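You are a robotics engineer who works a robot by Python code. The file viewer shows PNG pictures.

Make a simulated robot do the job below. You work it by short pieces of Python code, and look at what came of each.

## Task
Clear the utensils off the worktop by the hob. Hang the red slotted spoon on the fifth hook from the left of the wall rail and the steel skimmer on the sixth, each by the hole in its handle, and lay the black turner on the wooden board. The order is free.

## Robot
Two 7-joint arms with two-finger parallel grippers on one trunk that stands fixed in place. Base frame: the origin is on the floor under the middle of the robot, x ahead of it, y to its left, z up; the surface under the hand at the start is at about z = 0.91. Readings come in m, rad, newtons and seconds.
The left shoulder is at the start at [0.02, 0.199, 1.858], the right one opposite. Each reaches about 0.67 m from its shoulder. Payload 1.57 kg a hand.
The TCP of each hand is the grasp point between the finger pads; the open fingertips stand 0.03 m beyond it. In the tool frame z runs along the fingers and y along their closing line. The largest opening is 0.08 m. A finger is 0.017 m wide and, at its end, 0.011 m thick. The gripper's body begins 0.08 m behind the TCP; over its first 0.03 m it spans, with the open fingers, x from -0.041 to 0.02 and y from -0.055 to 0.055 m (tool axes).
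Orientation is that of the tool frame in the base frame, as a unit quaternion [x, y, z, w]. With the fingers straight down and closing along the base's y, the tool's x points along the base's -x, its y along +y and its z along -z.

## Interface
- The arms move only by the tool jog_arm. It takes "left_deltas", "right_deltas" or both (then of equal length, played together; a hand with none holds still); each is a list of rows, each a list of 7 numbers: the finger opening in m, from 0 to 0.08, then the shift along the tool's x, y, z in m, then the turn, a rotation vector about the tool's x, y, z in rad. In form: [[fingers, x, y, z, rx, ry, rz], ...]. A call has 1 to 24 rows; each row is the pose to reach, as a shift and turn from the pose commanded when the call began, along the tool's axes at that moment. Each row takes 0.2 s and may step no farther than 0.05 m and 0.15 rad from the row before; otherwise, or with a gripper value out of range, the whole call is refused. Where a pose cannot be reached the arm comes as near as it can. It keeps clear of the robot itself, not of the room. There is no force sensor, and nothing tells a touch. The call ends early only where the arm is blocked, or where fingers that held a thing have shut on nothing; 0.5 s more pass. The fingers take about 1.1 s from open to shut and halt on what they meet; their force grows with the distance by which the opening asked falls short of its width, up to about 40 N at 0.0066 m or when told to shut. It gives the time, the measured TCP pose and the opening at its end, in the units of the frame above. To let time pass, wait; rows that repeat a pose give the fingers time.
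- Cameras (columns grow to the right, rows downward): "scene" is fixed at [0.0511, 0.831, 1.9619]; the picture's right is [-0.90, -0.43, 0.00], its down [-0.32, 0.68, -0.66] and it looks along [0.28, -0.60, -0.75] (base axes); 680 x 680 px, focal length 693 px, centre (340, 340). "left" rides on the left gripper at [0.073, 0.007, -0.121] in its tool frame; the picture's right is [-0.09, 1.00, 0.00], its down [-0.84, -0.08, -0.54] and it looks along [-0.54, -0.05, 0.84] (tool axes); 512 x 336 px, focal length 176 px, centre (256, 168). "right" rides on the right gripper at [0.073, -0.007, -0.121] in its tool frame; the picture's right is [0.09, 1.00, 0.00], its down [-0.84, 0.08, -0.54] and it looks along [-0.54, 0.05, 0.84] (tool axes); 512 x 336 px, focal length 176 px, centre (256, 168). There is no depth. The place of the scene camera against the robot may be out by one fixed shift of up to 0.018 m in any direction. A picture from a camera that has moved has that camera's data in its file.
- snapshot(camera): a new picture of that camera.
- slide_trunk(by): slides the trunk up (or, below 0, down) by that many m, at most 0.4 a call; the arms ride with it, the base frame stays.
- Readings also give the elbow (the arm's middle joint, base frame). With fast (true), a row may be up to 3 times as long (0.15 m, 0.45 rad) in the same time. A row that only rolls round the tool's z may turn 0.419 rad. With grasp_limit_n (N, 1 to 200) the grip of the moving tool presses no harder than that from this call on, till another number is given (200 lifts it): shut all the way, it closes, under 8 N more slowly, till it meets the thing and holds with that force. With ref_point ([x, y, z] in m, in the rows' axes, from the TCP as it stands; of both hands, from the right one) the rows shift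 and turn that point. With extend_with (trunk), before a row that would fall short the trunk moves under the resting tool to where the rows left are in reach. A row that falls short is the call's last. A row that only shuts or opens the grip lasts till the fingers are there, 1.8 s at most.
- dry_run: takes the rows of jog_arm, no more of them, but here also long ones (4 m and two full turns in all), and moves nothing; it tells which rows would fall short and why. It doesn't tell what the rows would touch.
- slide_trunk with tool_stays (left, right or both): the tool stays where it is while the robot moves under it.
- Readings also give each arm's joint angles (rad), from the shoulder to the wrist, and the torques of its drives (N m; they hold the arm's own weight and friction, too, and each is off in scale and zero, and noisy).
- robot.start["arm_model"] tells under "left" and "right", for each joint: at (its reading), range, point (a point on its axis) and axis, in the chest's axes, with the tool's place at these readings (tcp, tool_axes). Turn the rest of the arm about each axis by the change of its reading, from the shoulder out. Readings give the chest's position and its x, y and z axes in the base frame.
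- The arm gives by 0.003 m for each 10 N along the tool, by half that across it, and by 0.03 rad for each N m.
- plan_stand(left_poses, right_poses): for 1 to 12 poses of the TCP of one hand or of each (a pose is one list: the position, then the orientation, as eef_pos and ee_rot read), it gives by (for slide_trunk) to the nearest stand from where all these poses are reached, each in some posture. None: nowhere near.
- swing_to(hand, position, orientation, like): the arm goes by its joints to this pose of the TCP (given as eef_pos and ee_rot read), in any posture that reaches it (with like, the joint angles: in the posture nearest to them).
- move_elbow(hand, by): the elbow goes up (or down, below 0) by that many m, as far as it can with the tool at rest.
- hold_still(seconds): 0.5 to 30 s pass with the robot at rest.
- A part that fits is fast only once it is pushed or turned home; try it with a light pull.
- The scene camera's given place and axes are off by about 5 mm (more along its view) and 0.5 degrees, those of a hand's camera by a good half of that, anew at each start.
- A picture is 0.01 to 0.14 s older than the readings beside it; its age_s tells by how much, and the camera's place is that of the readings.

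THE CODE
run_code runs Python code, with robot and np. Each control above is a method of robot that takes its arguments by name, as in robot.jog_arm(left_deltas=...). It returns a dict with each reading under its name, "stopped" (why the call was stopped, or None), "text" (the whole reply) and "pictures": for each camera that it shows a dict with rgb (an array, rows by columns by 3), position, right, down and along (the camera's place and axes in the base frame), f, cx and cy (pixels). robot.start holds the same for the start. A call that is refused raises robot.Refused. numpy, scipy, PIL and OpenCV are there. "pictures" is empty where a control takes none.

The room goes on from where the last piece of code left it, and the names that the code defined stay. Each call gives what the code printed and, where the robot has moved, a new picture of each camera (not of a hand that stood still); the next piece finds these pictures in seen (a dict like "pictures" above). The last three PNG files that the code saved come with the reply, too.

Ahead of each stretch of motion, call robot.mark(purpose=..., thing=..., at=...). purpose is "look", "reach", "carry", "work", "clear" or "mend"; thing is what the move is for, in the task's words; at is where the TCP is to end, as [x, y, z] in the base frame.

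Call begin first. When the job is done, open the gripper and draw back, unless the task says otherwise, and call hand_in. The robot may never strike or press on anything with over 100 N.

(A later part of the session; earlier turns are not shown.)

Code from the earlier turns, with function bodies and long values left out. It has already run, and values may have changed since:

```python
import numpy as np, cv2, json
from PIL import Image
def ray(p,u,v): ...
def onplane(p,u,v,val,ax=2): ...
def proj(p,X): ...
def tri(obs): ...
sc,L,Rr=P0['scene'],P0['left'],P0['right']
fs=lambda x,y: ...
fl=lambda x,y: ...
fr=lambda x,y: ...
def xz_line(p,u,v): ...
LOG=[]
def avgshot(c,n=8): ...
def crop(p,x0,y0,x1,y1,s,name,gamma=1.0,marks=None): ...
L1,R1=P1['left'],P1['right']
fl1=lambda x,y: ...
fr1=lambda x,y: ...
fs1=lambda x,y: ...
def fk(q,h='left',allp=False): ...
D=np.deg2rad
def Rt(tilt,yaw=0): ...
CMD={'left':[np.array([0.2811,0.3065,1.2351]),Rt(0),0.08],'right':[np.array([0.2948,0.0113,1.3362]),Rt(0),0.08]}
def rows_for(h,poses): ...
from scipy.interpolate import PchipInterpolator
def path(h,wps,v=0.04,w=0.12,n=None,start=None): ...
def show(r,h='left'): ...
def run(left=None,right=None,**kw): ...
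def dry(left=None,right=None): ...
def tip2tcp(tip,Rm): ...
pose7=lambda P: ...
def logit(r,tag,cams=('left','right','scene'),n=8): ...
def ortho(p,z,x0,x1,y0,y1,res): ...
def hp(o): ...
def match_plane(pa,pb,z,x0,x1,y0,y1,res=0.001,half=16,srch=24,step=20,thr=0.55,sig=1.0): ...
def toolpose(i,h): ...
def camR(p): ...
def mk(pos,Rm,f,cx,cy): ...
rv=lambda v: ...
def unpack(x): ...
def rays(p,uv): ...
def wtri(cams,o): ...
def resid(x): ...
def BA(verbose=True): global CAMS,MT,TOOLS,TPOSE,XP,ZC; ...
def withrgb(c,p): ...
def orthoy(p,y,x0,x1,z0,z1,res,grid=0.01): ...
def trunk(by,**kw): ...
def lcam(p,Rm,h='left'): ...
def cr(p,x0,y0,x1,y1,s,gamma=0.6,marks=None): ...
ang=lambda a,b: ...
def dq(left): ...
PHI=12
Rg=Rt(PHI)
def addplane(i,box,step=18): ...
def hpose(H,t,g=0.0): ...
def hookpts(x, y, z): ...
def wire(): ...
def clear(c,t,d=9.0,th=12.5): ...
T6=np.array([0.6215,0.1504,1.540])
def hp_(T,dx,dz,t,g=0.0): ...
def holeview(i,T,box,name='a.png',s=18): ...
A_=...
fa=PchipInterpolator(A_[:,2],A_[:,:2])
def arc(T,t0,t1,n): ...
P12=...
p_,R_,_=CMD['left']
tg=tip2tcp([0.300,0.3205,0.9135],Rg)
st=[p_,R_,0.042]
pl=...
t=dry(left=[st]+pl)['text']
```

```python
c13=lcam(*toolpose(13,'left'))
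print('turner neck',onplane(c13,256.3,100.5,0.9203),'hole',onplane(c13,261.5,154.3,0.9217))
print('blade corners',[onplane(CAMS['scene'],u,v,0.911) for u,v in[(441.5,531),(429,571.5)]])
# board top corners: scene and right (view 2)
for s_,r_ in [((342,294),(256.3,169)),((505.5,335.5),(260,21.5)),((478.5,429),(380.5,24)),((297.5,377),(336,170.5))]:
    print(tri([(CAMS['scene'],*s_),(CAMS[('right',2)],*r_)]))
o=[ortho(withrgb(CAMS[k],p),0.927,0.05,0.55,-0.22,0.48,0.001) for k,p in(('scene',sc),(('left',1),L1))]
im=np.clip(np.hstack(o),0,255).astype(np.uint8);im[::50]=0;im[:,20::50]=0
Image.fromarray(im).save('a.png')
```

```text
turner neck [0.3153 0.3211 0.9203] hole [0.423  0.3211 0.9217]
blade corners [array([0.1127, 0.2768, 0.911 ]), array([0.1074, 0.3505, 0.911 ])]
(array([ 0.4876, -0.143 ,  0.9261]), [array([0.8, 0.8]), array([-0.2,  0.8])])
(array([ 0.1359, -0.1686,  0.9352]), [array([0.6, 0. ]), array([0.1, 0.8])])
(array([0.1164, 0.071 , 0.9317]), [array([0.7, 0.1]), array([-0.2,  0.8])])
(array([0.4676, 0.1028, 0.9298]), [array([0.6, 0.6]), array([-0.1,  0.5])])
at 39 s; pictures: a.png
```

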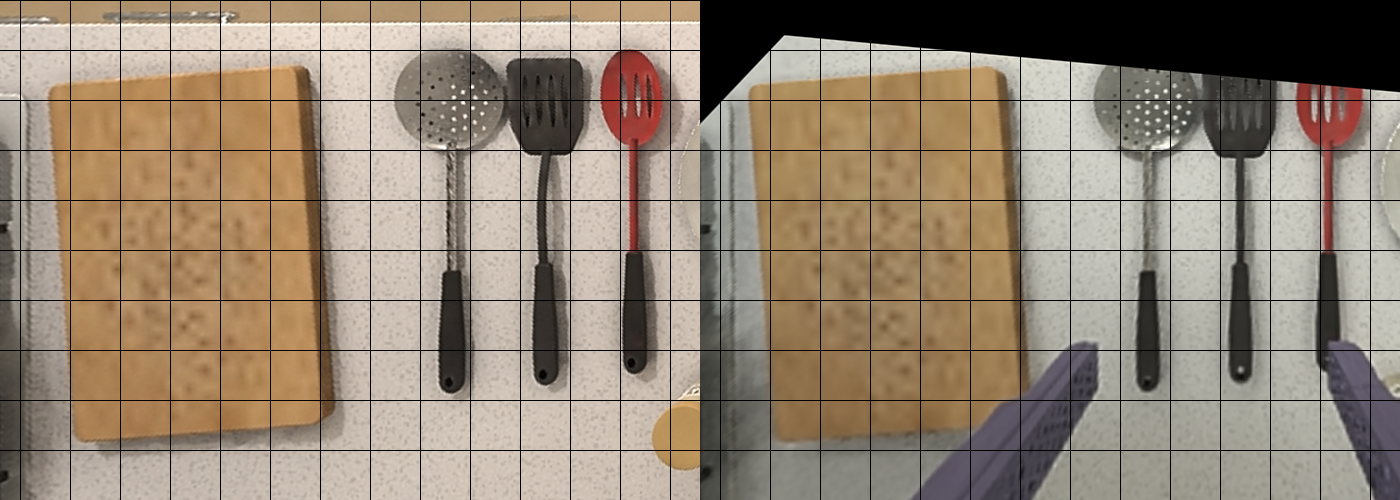

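```python
best=[]
for z in np.arange(0.92,0.936,0.001):
    a_,b_=[ortho(withrgb(CAMS[k],p),z,0.2,0.42,-0.1,0.05,0.001).mean(-1) for k,p in(('scene',P12['scene']),(('left',1),L1))]
    f_=lambda g:(cv2.GaussianBlur(g,(0,0),2)-cv2.GaussianBlur(g,(0,0),8)).ravel()
    best.append((round(float(np.corrcoef(f_(a_),f_(b_))[0,1]),3),round(float(z),3)))
print(max(best),ZC);TH=max(best)[1]-ZC
robot.mark(purpose='reach',thing='black turner',at=[float(x) for x in tg])
r=trunk(-0.139)
r=run(left=[[CMD['left'][0],Rg,0.0]])
P14=logit(r,'tu_grasp')
p_=CMD['left'][0];Rp=Rt(PHI,4.6)
tp=tip2tcp([0.328,-0.015,p_[2]-0.03*np.cos(D(PHI))+TH+0.0005],Rp)
plt_=path('left',[[p_+[0.002,-0.008,0.045],Rg,0],[(p_+tp)/2+[0,0,0.065],Rt(PHI,2.3),0],[tp+[0,0.008,0.03],Rp,0],[tp+[0,0,0.004],Rp,0]],v=0.032)+[[tp,Rp,0]]
print(len(plt_));t=dry(left=plt_)['text']
```

```text
(0.996, 0.932) 0.9078474612522589
t 41.4 stopped None 
 pos [0.2939, 0.3203, 0.9432] fk [0.2933 0.3201 0.9448] cmd [0.2938 0.3205 0.944 ] roterr [ 0.0022 -0.005   0.0018] gap 0.0423 
 q [0.515, 0.899, -1.363, 1.257, 0.894, -0.606, 0.63] tq [4.82, 3.84, 2.01, 0.31, 0.08, 0.2, 0.01] elbow [0.1065, 0.3717, 1.3132] chest [-0.0004, 0.0005, 1.4589]
t 42.5 stopped None 
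 pos [0.2938, 0.3204, 0.9432] fk [0.2934 0.3203 0.9447] cmd [0.2938 0.3205 0.944 ] roterr [ 0.0022 -0.005   0.0018] gap 0.0077 
 q [0.515, 0.899, -1.363, 1.255, 0.897, -0.604, 0.627] tq [5.15, 4.4, 2.18, 0.47, 0.0, 0.13, 0.03] elbow [0.1065, 0.3717, 1.3132] chest [-0.0004, 0.0005, 1.4588]
15
every row is in reach
at 43 s; pictures: scene, right, left
```

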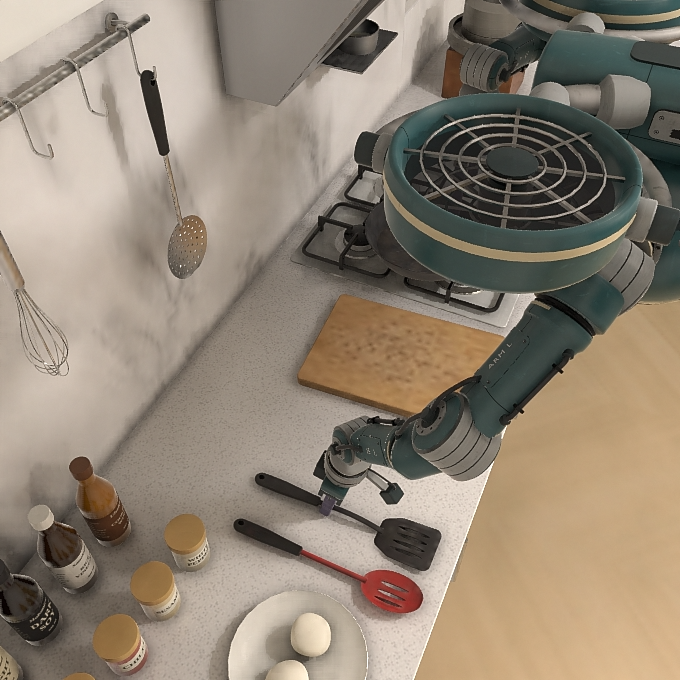

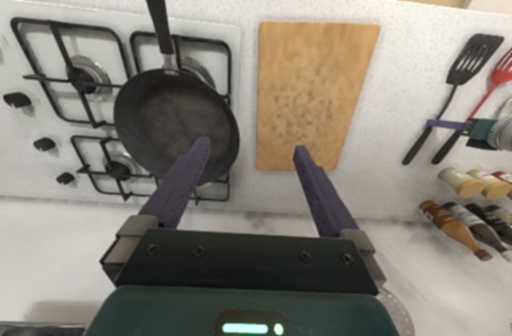

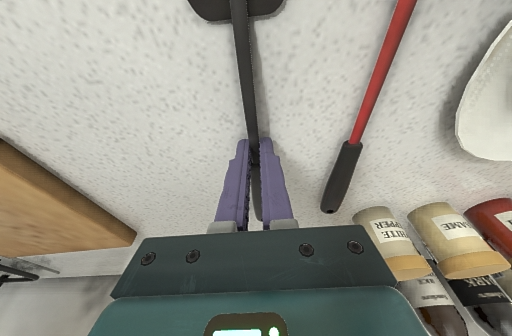

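```python
robot.mark(purpose='carry',thing='black turner',at=[float(x) for x in tp])
r=run(left=plt_);P15=logit(r,'tu_set')
Image.fromarray(np.hstack([cr(q,180,0,320,235,4) for q in (P14['left'],P15['left'])])).save('a.png')
c14=lcam(*toolpose(14,'left'))
crop(P14['left'],305,120,385,225,9,'b.png',0.6)
crop(P15['scene'],225,505,435,625,7,'c.png',0.6)
```

```text
t 45.9 stopped None 
 pos [0.3222, -0.017, 0.9681] fk [ 0.322  -0.0165  0.9686] cmd [ 0.3218 -0.0155  0.9687] roterr [ 0.0053 -0.0029  0.0073] gap 0.0077 
 q [0.641, -0.12, -1.361, 0.84, 0.442, -1.105, 1.206] tq [6.52, -2.83, 1.47, 2.49, -0.12, -0.02, 0.07] elbow [0.1668, 0.1467, 1.2759] chest [0.0, -0.001, 1.4592]
at 46 s; pictures: scene, left, a.png, b.png, c.png
```

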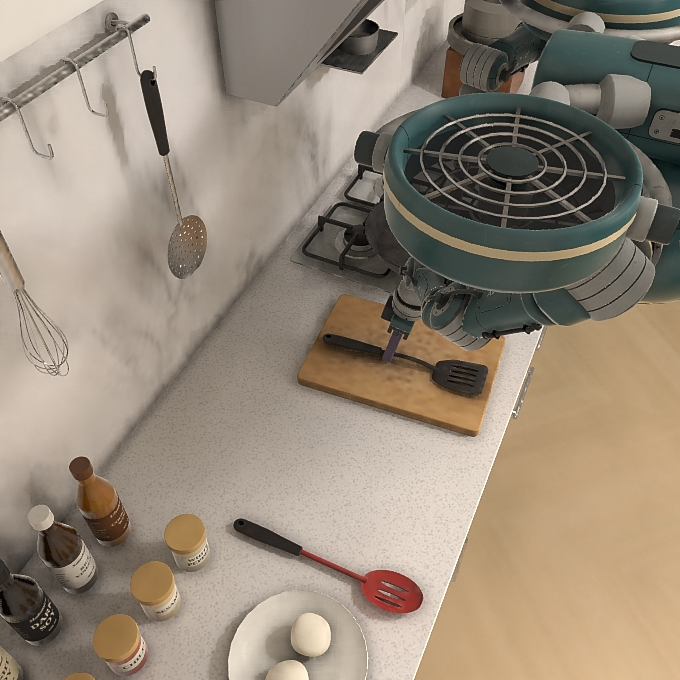

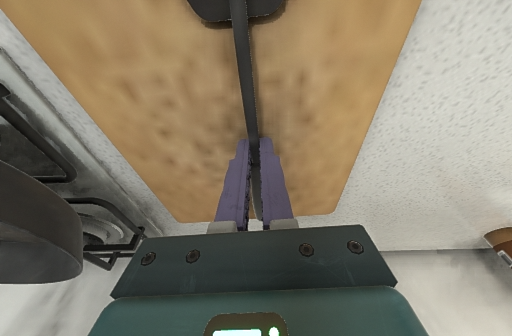

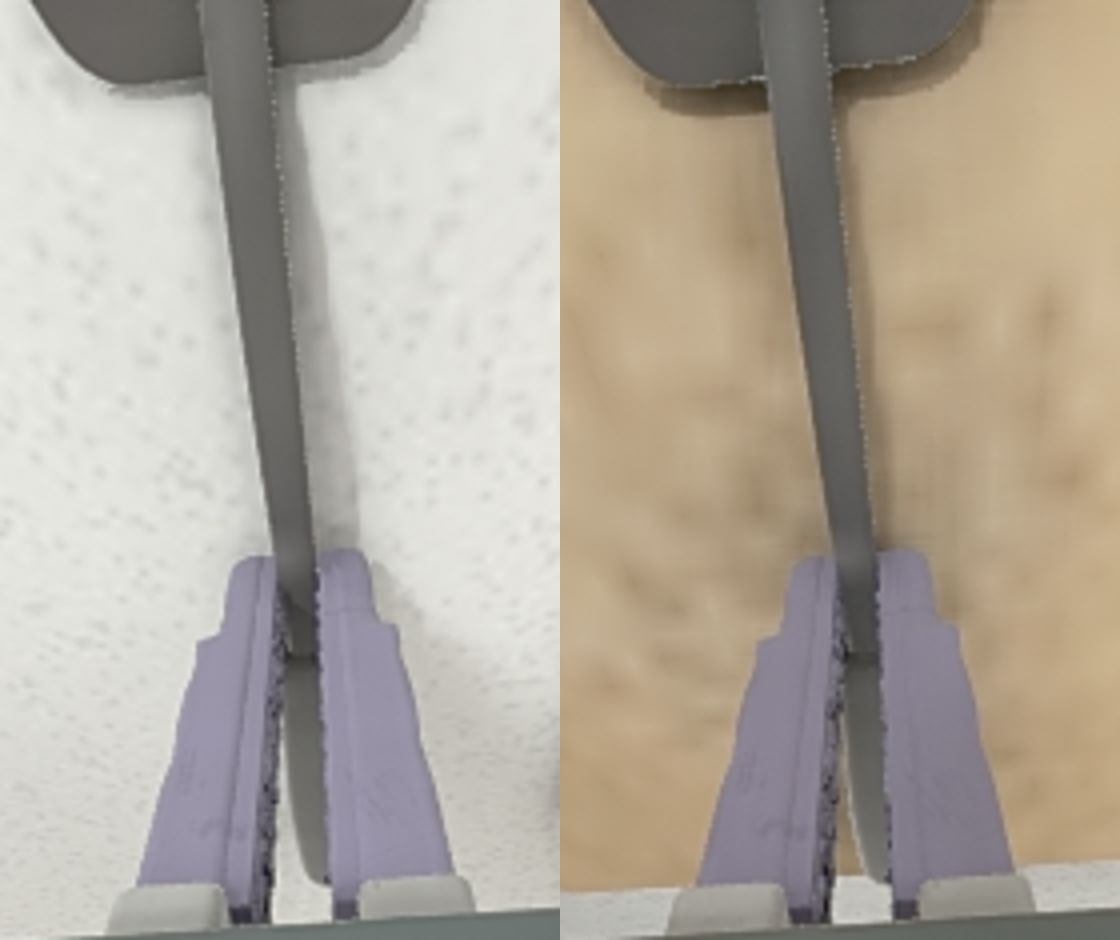

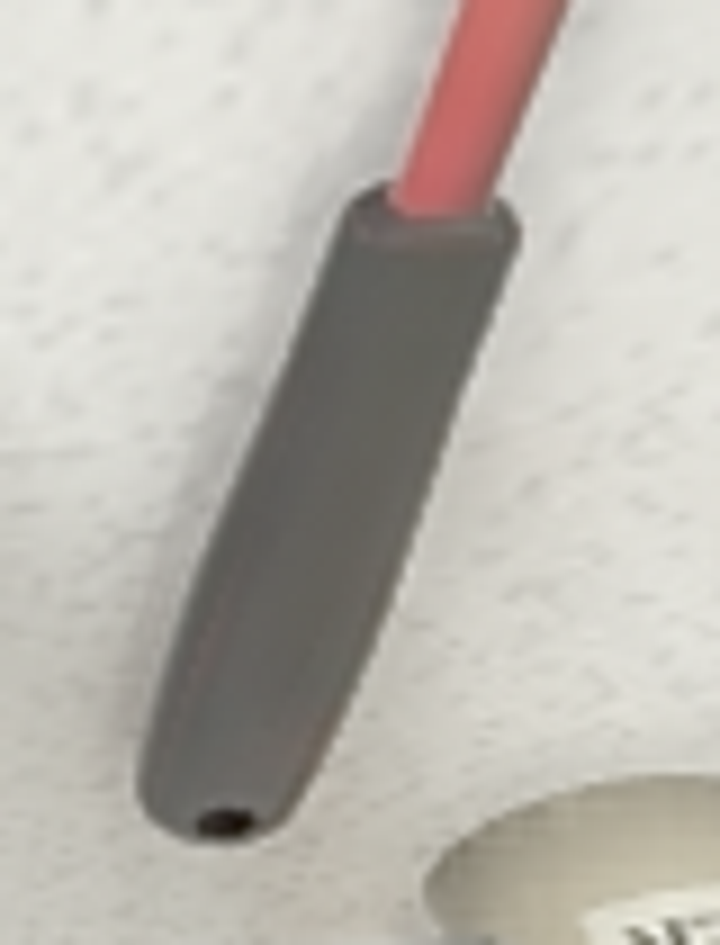

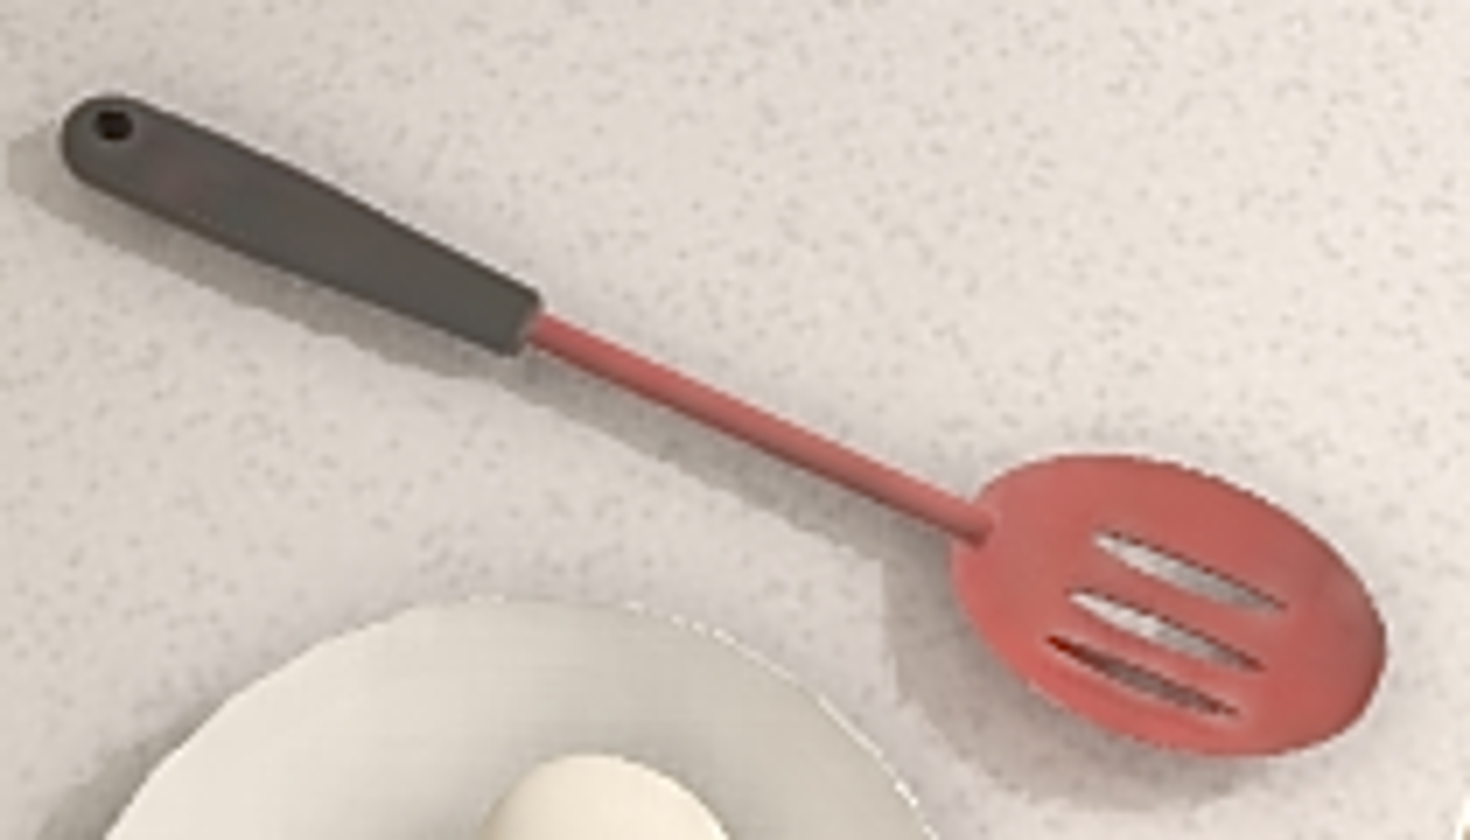

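```python
print(tri([(c14,305+224/9,120+823/9),(CAMS['scene'],225+114/7,505+125/7)]),tri([(c14,305+437/9,120+208/9),(CAMS['scene'],225+532/7,505+328/7)]))
sg=tip2tcp([0.2912,0.4103,0.9122],Rg)
st=[tp,Rp,0.038]
pl=path('left',[[tp+[0,0.002,0.035],Rp,0.038],[(tp+sg)/2+[0,0,0.07],Rt(PHI,2.3),0.038],[sg+[0,-0.006,0.05],Rg,0.038],[sg+[0,0,0.006],Rg,0.038]],v=0.036,start=st)+[[sg,Rg,0.038]]
print(np.array([p[0] for p in pl]))
t=dry(left=[st]+pl)['text'];print(len(pl))
```

```text
(array([0.4139, 0.409 , 0.9227]), [array([-0.,  0.]), array([0., 0.])]) (array([0.3038, 0.4098, 0.9177]), [array([ 0.1, -0.2]), array([-0.1, -0.1])])
[[ 0.3218 -0.0151  0.9849]
 [ 0.3218 -0.0127  1.005 ]
 [ 0.3206  0.003   1.0118]
 [ 0.3179  0.0336  1.0171]
 [ 0.3144  0.0738  1.0209]
 [ 0.3104  0.1185  1.0234]
 [ 0.3065  0.1626  1.0248]
 [ 0.3031  0.2009  1.0251]
 [ 0.2995  0.2399  1.024 ]
 [ 0.2955  0.283   1.0211]
 [ 0.2915  0.3255  1.0163]
 [ 0.2881  0.3631  1.0097]
 [ 0.2857  0.391   1.001 ]
 [ 0.285   0.405   0.9901]
 [ 0.285   0.4096  0.9633]
 [ 0.285   0.4103  0.9475]
 [ 0.285   0.4103  0.9415]]
every row is in reach
17
at 46 s; pictures: scene
```

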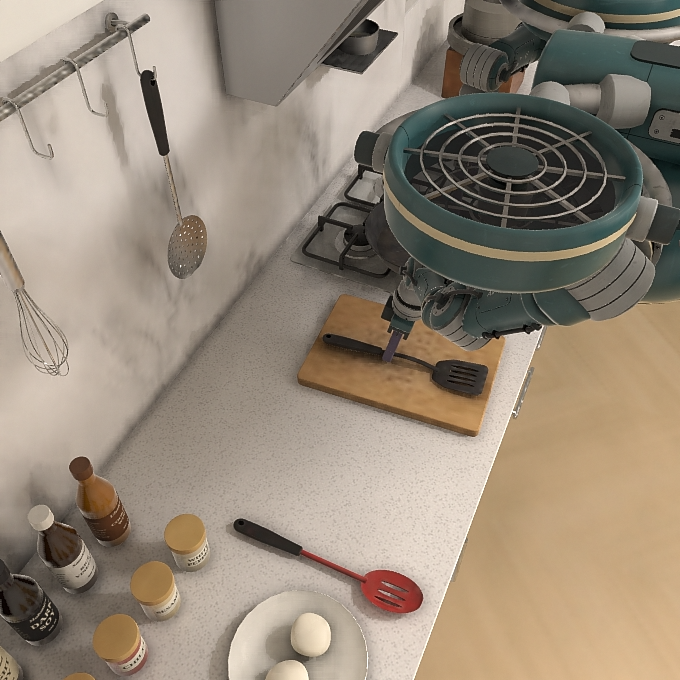

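```python
sg=tip2tcp([0.2906,0.4103,0.9122],Rg)
pl=path('left',[[tp+[0,0.002,0.04],Rp,0.038],[(tp+sg)/2+[0,0,0.07],Rt(PHI,2.3),0.038],[sg+[0,-0.006,0.05],Rg,0.038],[sg+[0,0,0.006],Rg,0.038]],v=0.035,start=st)+[[sg,Rg,0.038]]
robot.mark(purpose='clear',thing='black turner',at=[float(x) for x in tp+[0,0,0.04]])
r=run(left=[st])
robot.mark(purpose='reach',thing='red slotted spoon',at=[float(x) for x in sg])
r=run(left=pl);P16=logit(r,'sp_pre')
c16=lcam(*toolpose(16,'left'))
crop(P16['left'],215,120,305,240,8,'a.png',0.6,[proj(c16,XP['sp_hole']),proj(c16,XP['sp_neck'])])
```

```text
t 46.9 stopped None 
 pos [0.3222, -0.0171, 0.9682] fk [ 0.3212 -0.0175  0.9686] cmd [ 0.3218 -0.0155  0.9687] roterr [ 0.0062 -0.003  -0.0029] gap 0.0381 
 q [0.639, -0.124, -1.36, 0.838, 0.438, -1.107, 1.215] tq [6.73, -2.92, 1.4, 2.12, -0.09, 0.05, 0.05] elbow [0.1657, 0.1459, 1.2768] chest [0.0, -0.001, 1.4592]
t 50.8 stopped None 
 pos [0.2843, 0.4103, 0.9422] fk [0.2828 0.4101 0.9413] cmd [0.2844 0.4103 0.9415] roterr [ 0.002   0.0012 -0.0002] gap 0.0381 
 q [0.454, 0.927, -1.236, 0.913, 1.45, -0.51, -0.086] tq [5.26, 5.62, 1.66, 0.07, -0.01, 0.24, 0.08] elbow [0.1, 0.3767, 1.3173] chest [-0.0006, 0.0007, 1.4587]
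at 51 s; pictures: scene, left, a.png
```

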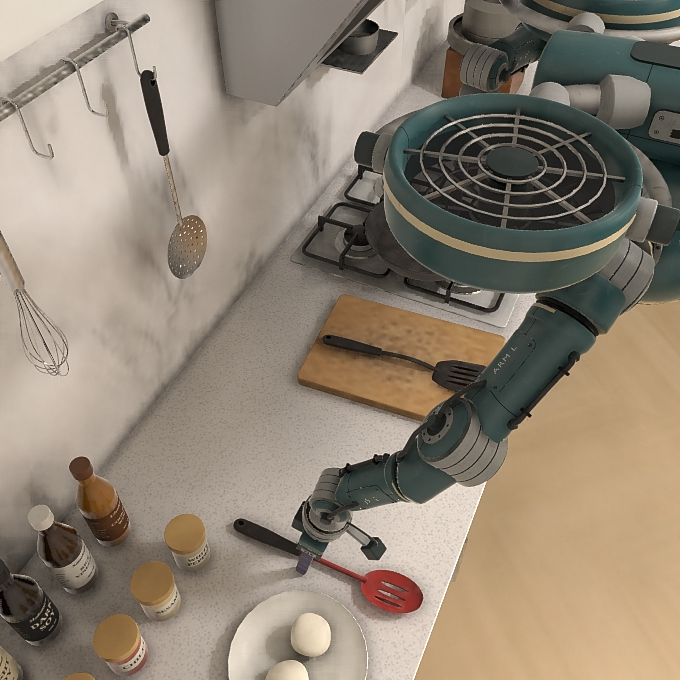

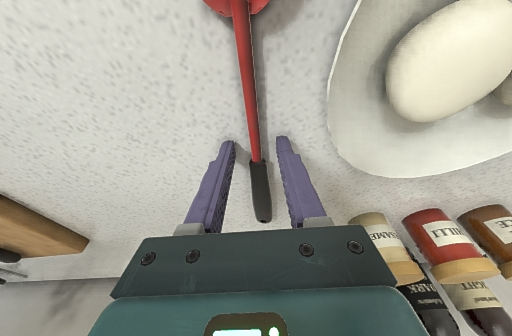

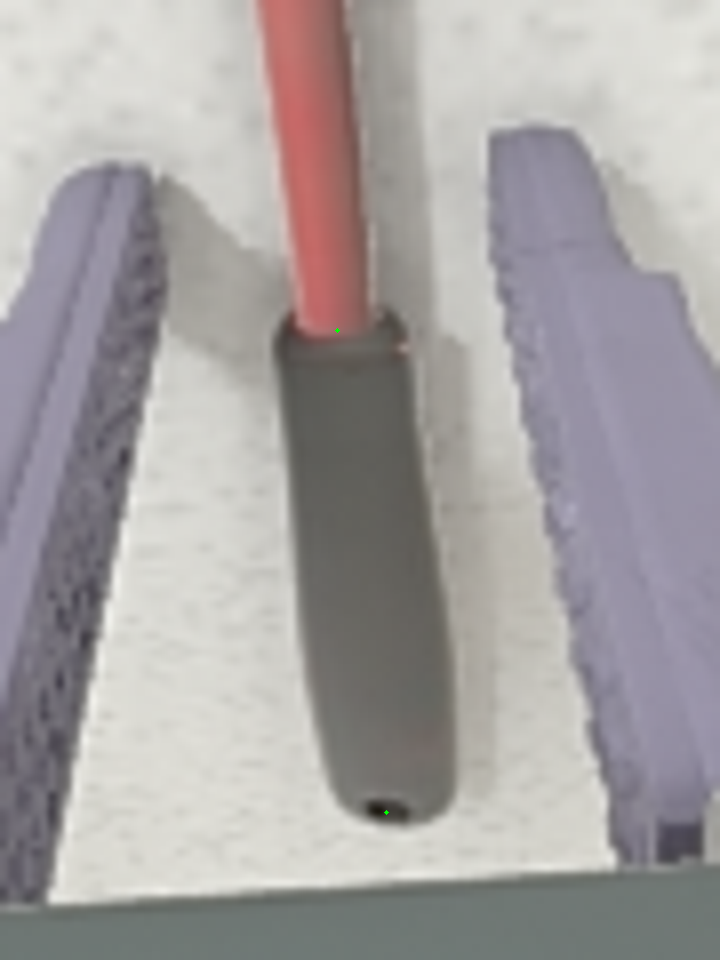

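```python
r=run(left=[[sg,Rg,0.0]]);P17=logit(r,'sp_grasp')
if 0.004<r['left_finger_gap']<0.012:
    robot.mark(purpose='carry',thing='red slotted spoon',at=[0.606,0.251,1.392])
    r=trunk(0.139);P18=logit(r,'sp_lift')
    Image.fromarray(np.hstack([cr(q,190,0,300,235,4) for q in (P16['left'],P17['left'],P18['left'])])).save('a.png')
    p17,R17=toolpose(17,'left');p18,R18=toolpose(18,'left')
    Hs=np.array([0.414,0.409,0.9224]);Ht=R17.T@(Hs-p17);print(Ht,R17.T@(XP['sp_neck']-p17))
    Image.fromarray(np.hstack([cr(P16['scene'],228,510,268,550,12,0.6,[proj(CAMS['scene'],Hs)]),cr(P17['scene'],228,510,268,550,12,0.6,[proj(CAMS['scene'],Hs)]),cr(P18['scene'],210,475,250,515,12,0.6,[proj(CAMS['scene'],p18+R18@Ht)])])).save('b.png')
```

```text
t 51.8 stopped None 
 pos [0.2843, 0.4102, 0.9421] fk [0.2839 0.4102 0.9418] cmd [0.2844 0.4103 0.9415] roterr [0.     0.0012 0.    ] gap 0.0078 
 q [0.456, 0.927, -1.236, 0.913, 1.449, -0.51, -0.084] tq [4.83, 5.74, 1.83, -0.18, 0.06, 0.13, 0.07] elbow [0.1, 0.3767, 1.3173] chest [-0.0006, 0.0007, 1.4587]
t 54.1 stopped None 
 pos [0.2827, 0.4092, 1.0795] fk [0.2834 0.4097 1.0798] cmd [0.2844 0.4103 1.0811] roterr [ 0.002   0.0012 -0.0002] gap 0.0078 
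 q [0.487, 0.927, -1.307, 0.902, 1.496, -0.485, -0.089] tq [5.56, 6.17, 1.85, -0.07, 0.0, 0.09, 0.09] elbow [0.1004, 0.3739, 1.4552] chest [-0.0003, 0.0001, 1.5983]
[-0.1226 -0.0009  0.0462] [-0.0146  0.0002  0.0283]
at 54 s; pictures: scene, right, left, a.png, b.png
```

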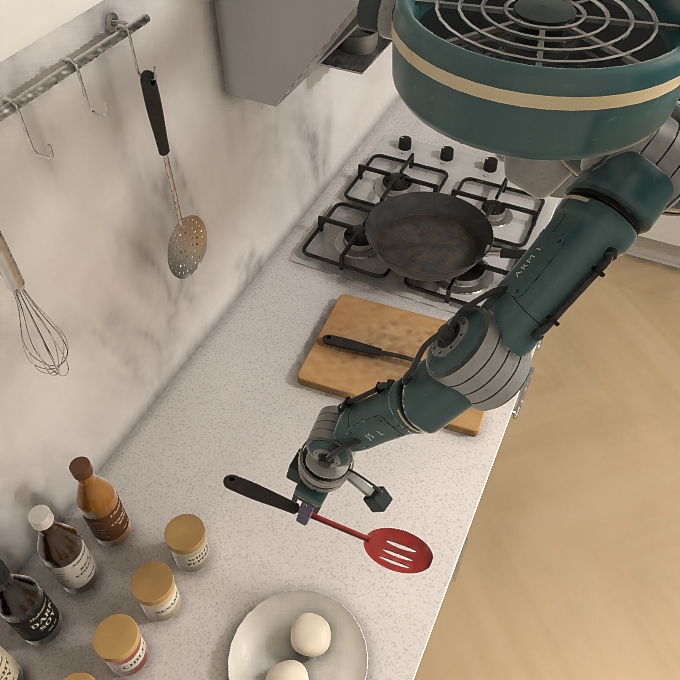

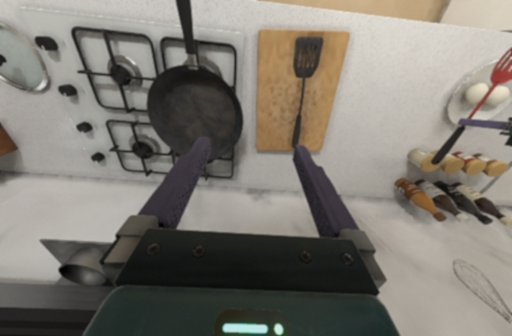

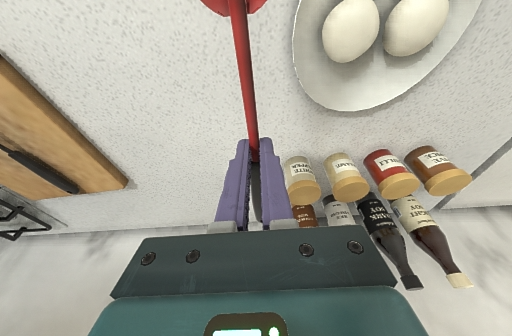

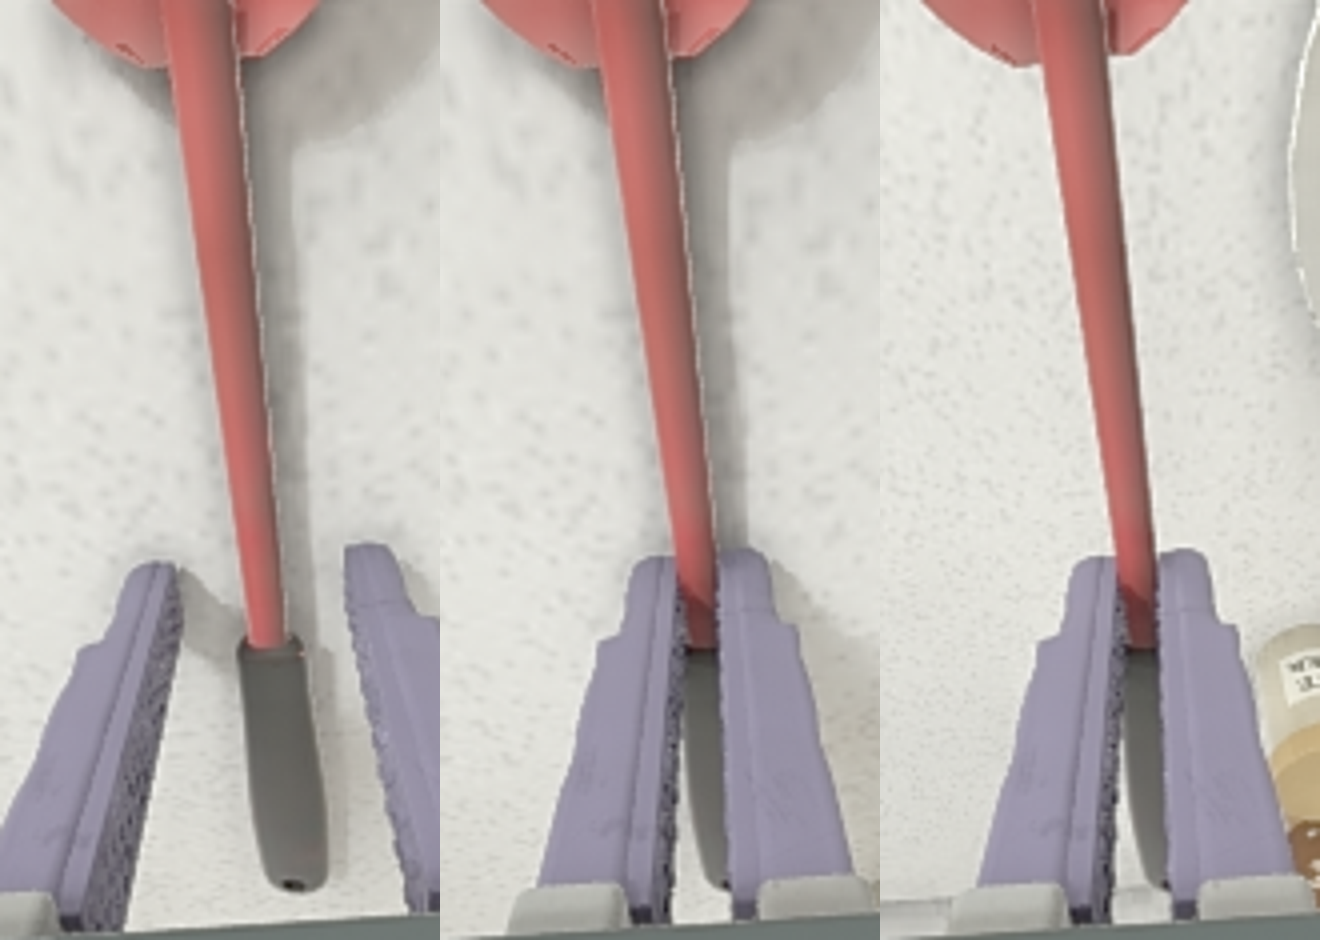

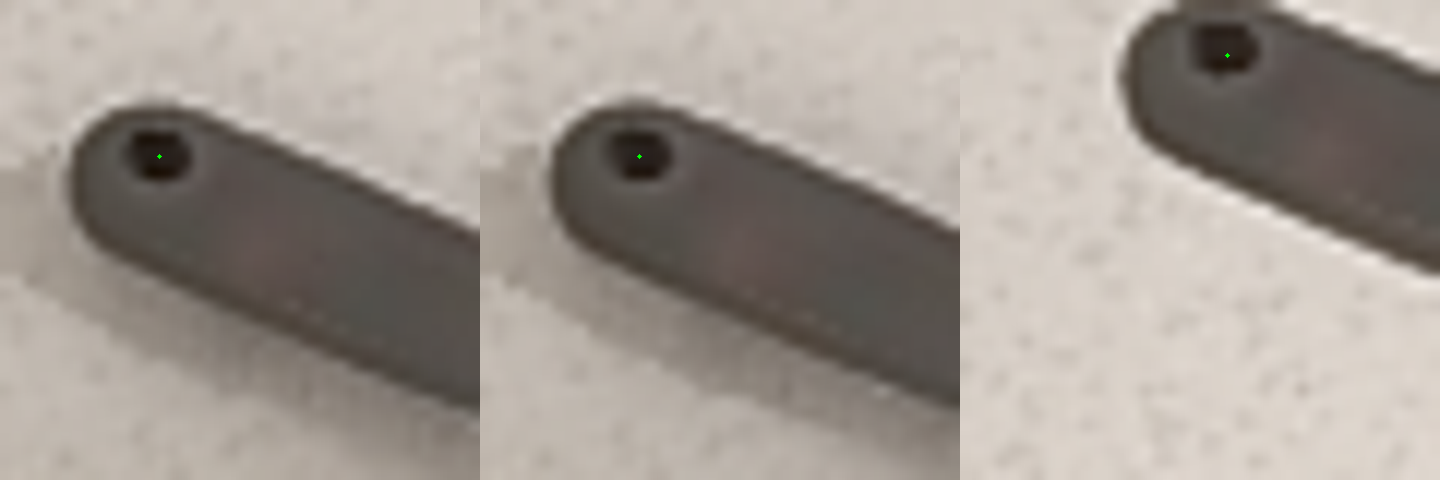

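```python
nT=R17.T@np.array([0.012,0,1.]);HL=Ht-0.0062*nT
T5=np.array([0.6215,0.2504,1.540]);BIAS=np.array([-0.0007,-0.0006,-0.0008])
w1=hp_(T5,-22,14,17)
pl=path('left',[hpose([0.52,0.32,1.30],10),w1],v=0.036)
pl+=path('left',[hp_(T5,-1.8,10.5,14.5)],start=w1,n=4)
print(len(pl));print(np.array([np.r_[p+Rm@HL,p-0.21*Rm[:,2]] for p,Rm,_ in pl[-8:]]))
t=dry(left=pl)['text'];t2=dry(left=pl[::3]+pl[-1:]+[hp_(T5,*a) for a in A_])['text']
if t.startswith('every') and t2.startswith('every'):
    r=run(left=pl);P19=logit(r,'sp_over',cams=('left','scene'))
    holeview(len(LOG)-1,T5,(75,75,145,125))
```

```text
20
[[0.5785 0.2697 1.4768 0.3508 0.2706 1.6547]
 [0.5888 0.2608 1.5127 0.3584 0.2617 1.6871]
 [0.5966 0.2541 1.5412 0.3643 0.255  1.713 ]
 [0.6002 0.251  1.5548 0.367  0.2519 1.7254]
 [0.6035 0.251  1.5542 0.3715 0.2519 1.7265]
 [0.6103 0.251  1.5531 0.3809 0.2519 1.7287]
 [0.6172 0.251  1.5519 0.3904 0.2519 1.7309]
 [0.6204 0.251  1.5513 0.3949 0.2519 1.7319]]
every row is in reach
every row is in reach
t 59.2 stopped None 
 pos [0.4864, 0.2505, 1.5443] fk [0.4871 0.2504 1.5445] cmd [0.4886 0.2519 1.544 ] roterr [ 0.0005 -0.0056  0.0019] gap 0.0078 
 q [1.489, 0.607, -0.784, 1.292, 1.0, -1.834, 0.426] tq [9.68, 0.85, 2.92, 1.44, -0.24, 0.43, 0.08] elbow [0.2291, 0.3195, 1.5981] chest [-0.0001, -0.0, 1.5981]
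hole centre - tip (mm) [-2.7342 -1.0009 12.5799] pred px [105.0451  88.5172]
at 59 s; pictures: scene, left, a.png, b.png
```

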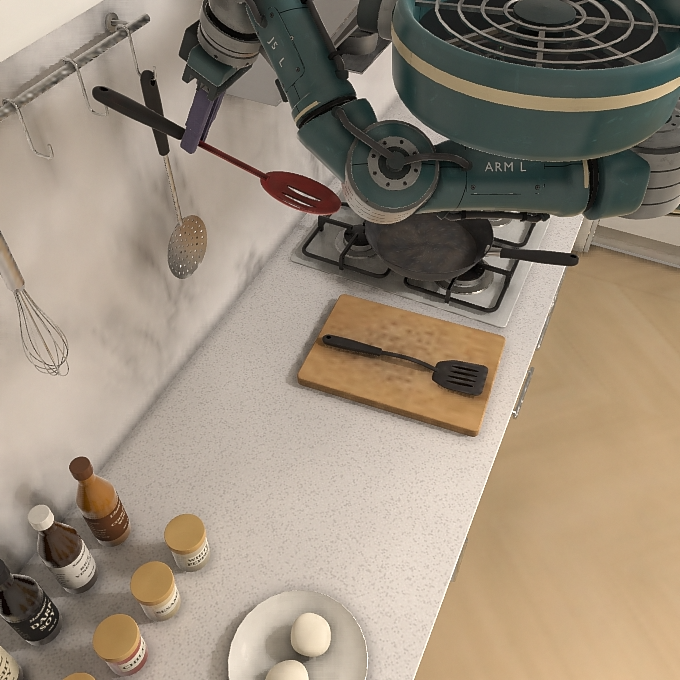

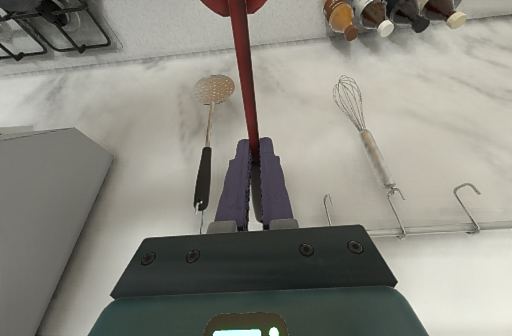

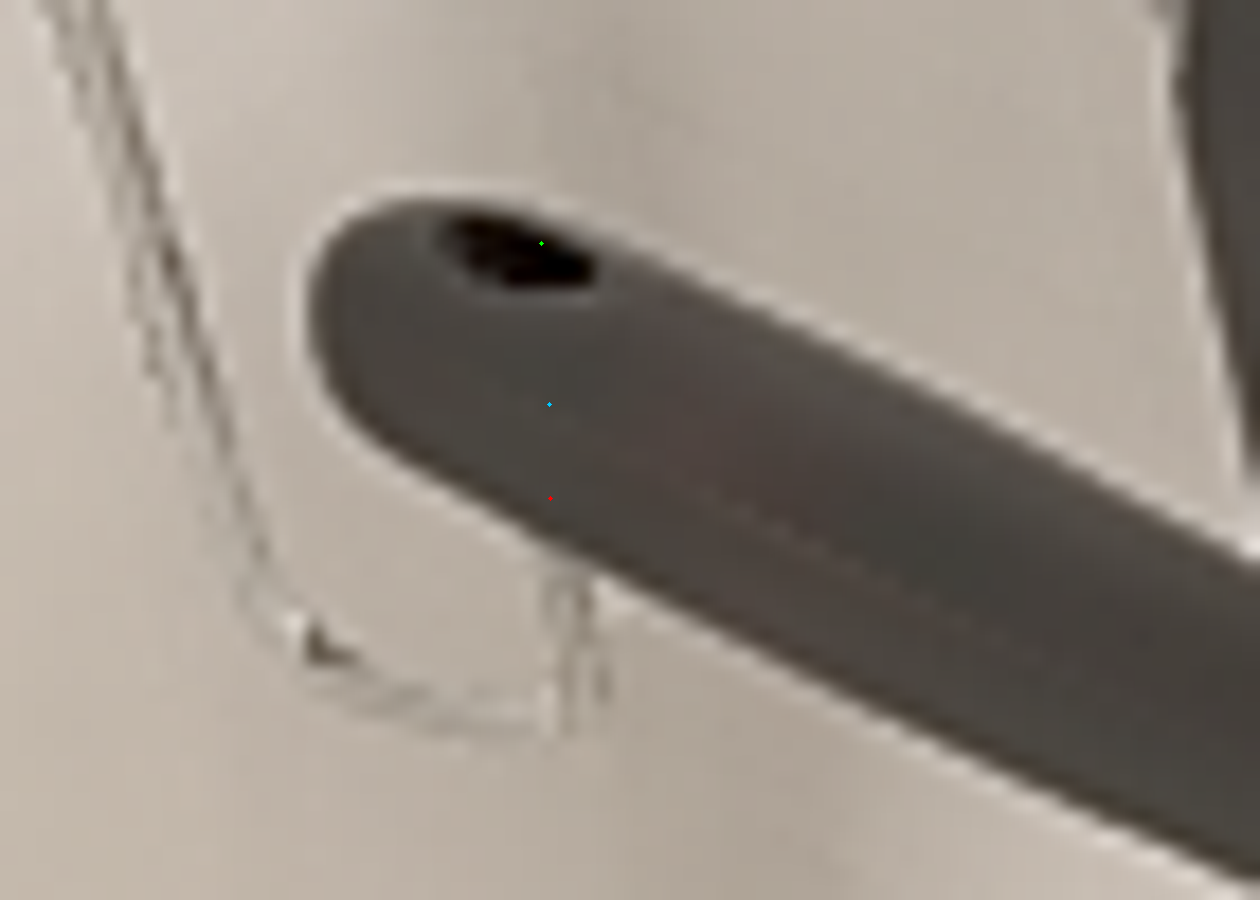

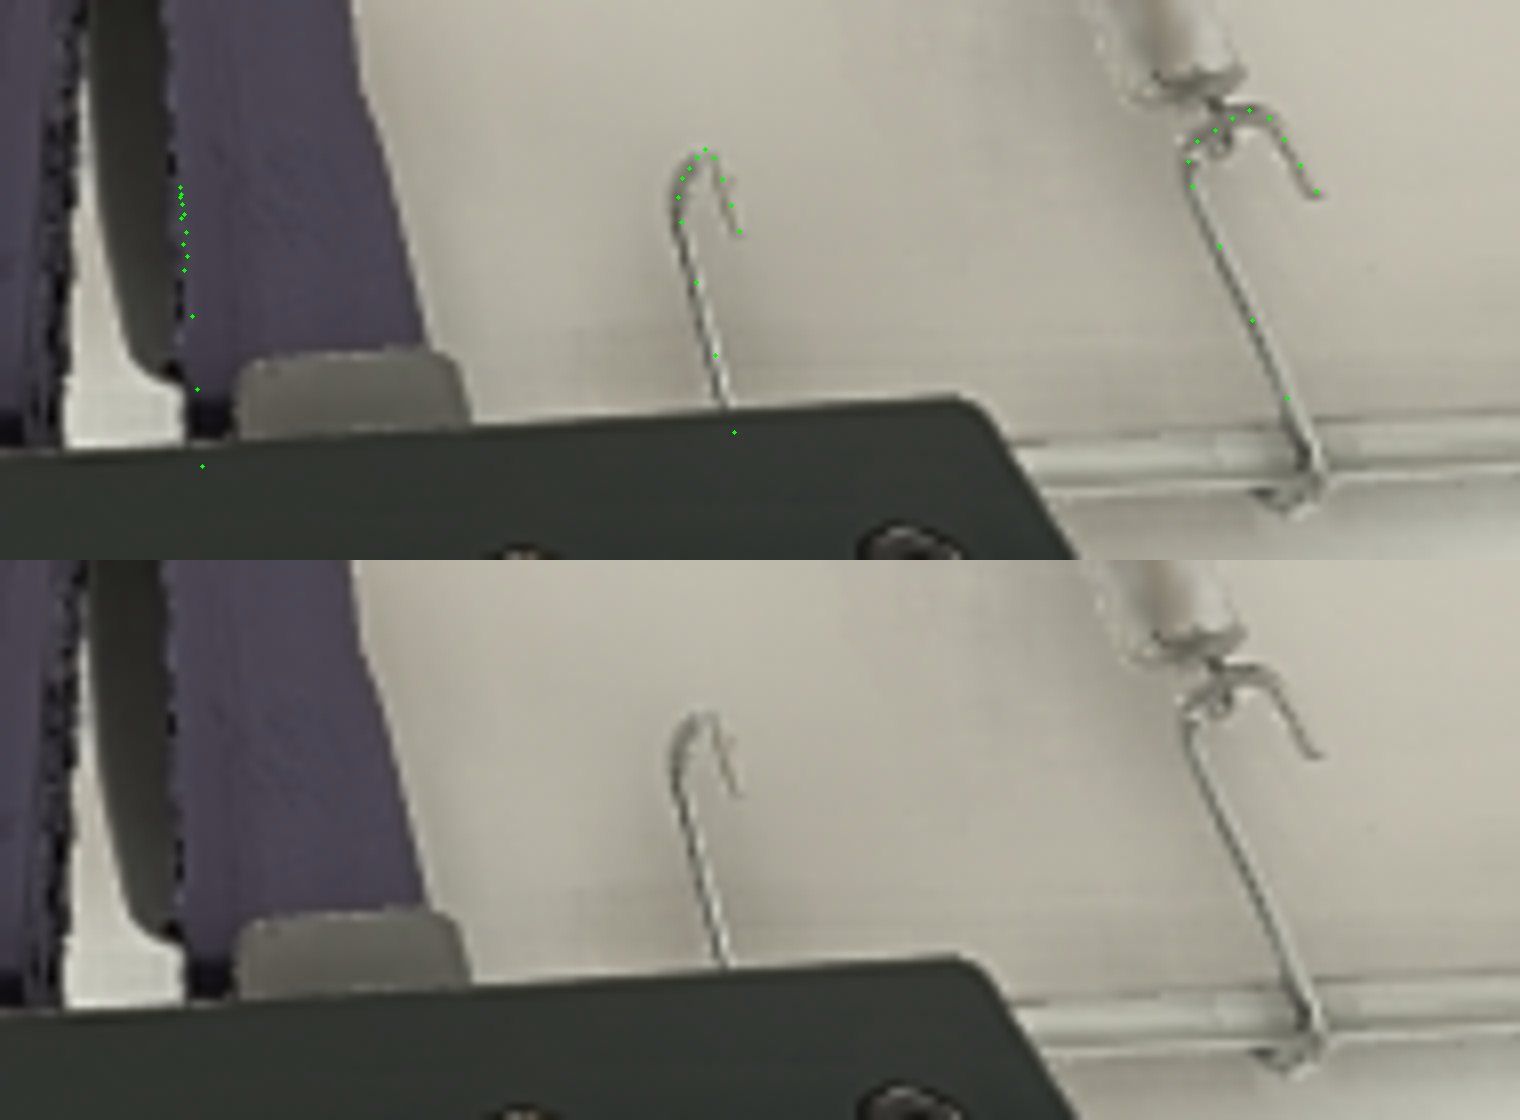

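```python
p19,R19=toolpose(19,'left')
Ho=onplane(CAMS['scene'],75+519/18,75+252/18,0.2499,1);HL=R19.T@(Ho-p19)-0.0062*nT
print((p19+R19@HL-T5)*1000,HL)
BIAS=np.array([-0.0011,-0.0008,0.0])
pl=path('left',[hp_(T5,1.3,-9,16)],v=0.005,w=0.04)
r=run(left=pl);P20=logit(r,'sp_on',cams=('left','scene'))
holeview(len(LOG)-1,T5,(75,75,145,125))
```

```text
[-1.1532 -0.4745 11.8658] [-0.1223 -0.0004  0.0536]
t 60.8 stopped None 
 pos [0.4897, 0.2509, 1.5221] fk [0.4898 0.2505 1.5207] cmd [0.4907 0.2516 1.5209] roterr [-0.0005  0.0021 -0.0019] gap 0.0078 
 q [1.403, 0.639, -0.778, 1.363, 0.984, -1.775, 0.454] tq [9.69, 1.06, 3.31, 1.49, -0.15, 0.47, 0.07] elbow [0.2241, 0.3243, 1.5813] chest [-0.0001, -0.0, 1.5981]
hole centre - tip (mm) [ 1.5167  0.041  -9.0076] pred px [106.2145 105.0138]
at 61 s; pictures: scene, left, a.png, b.png
```

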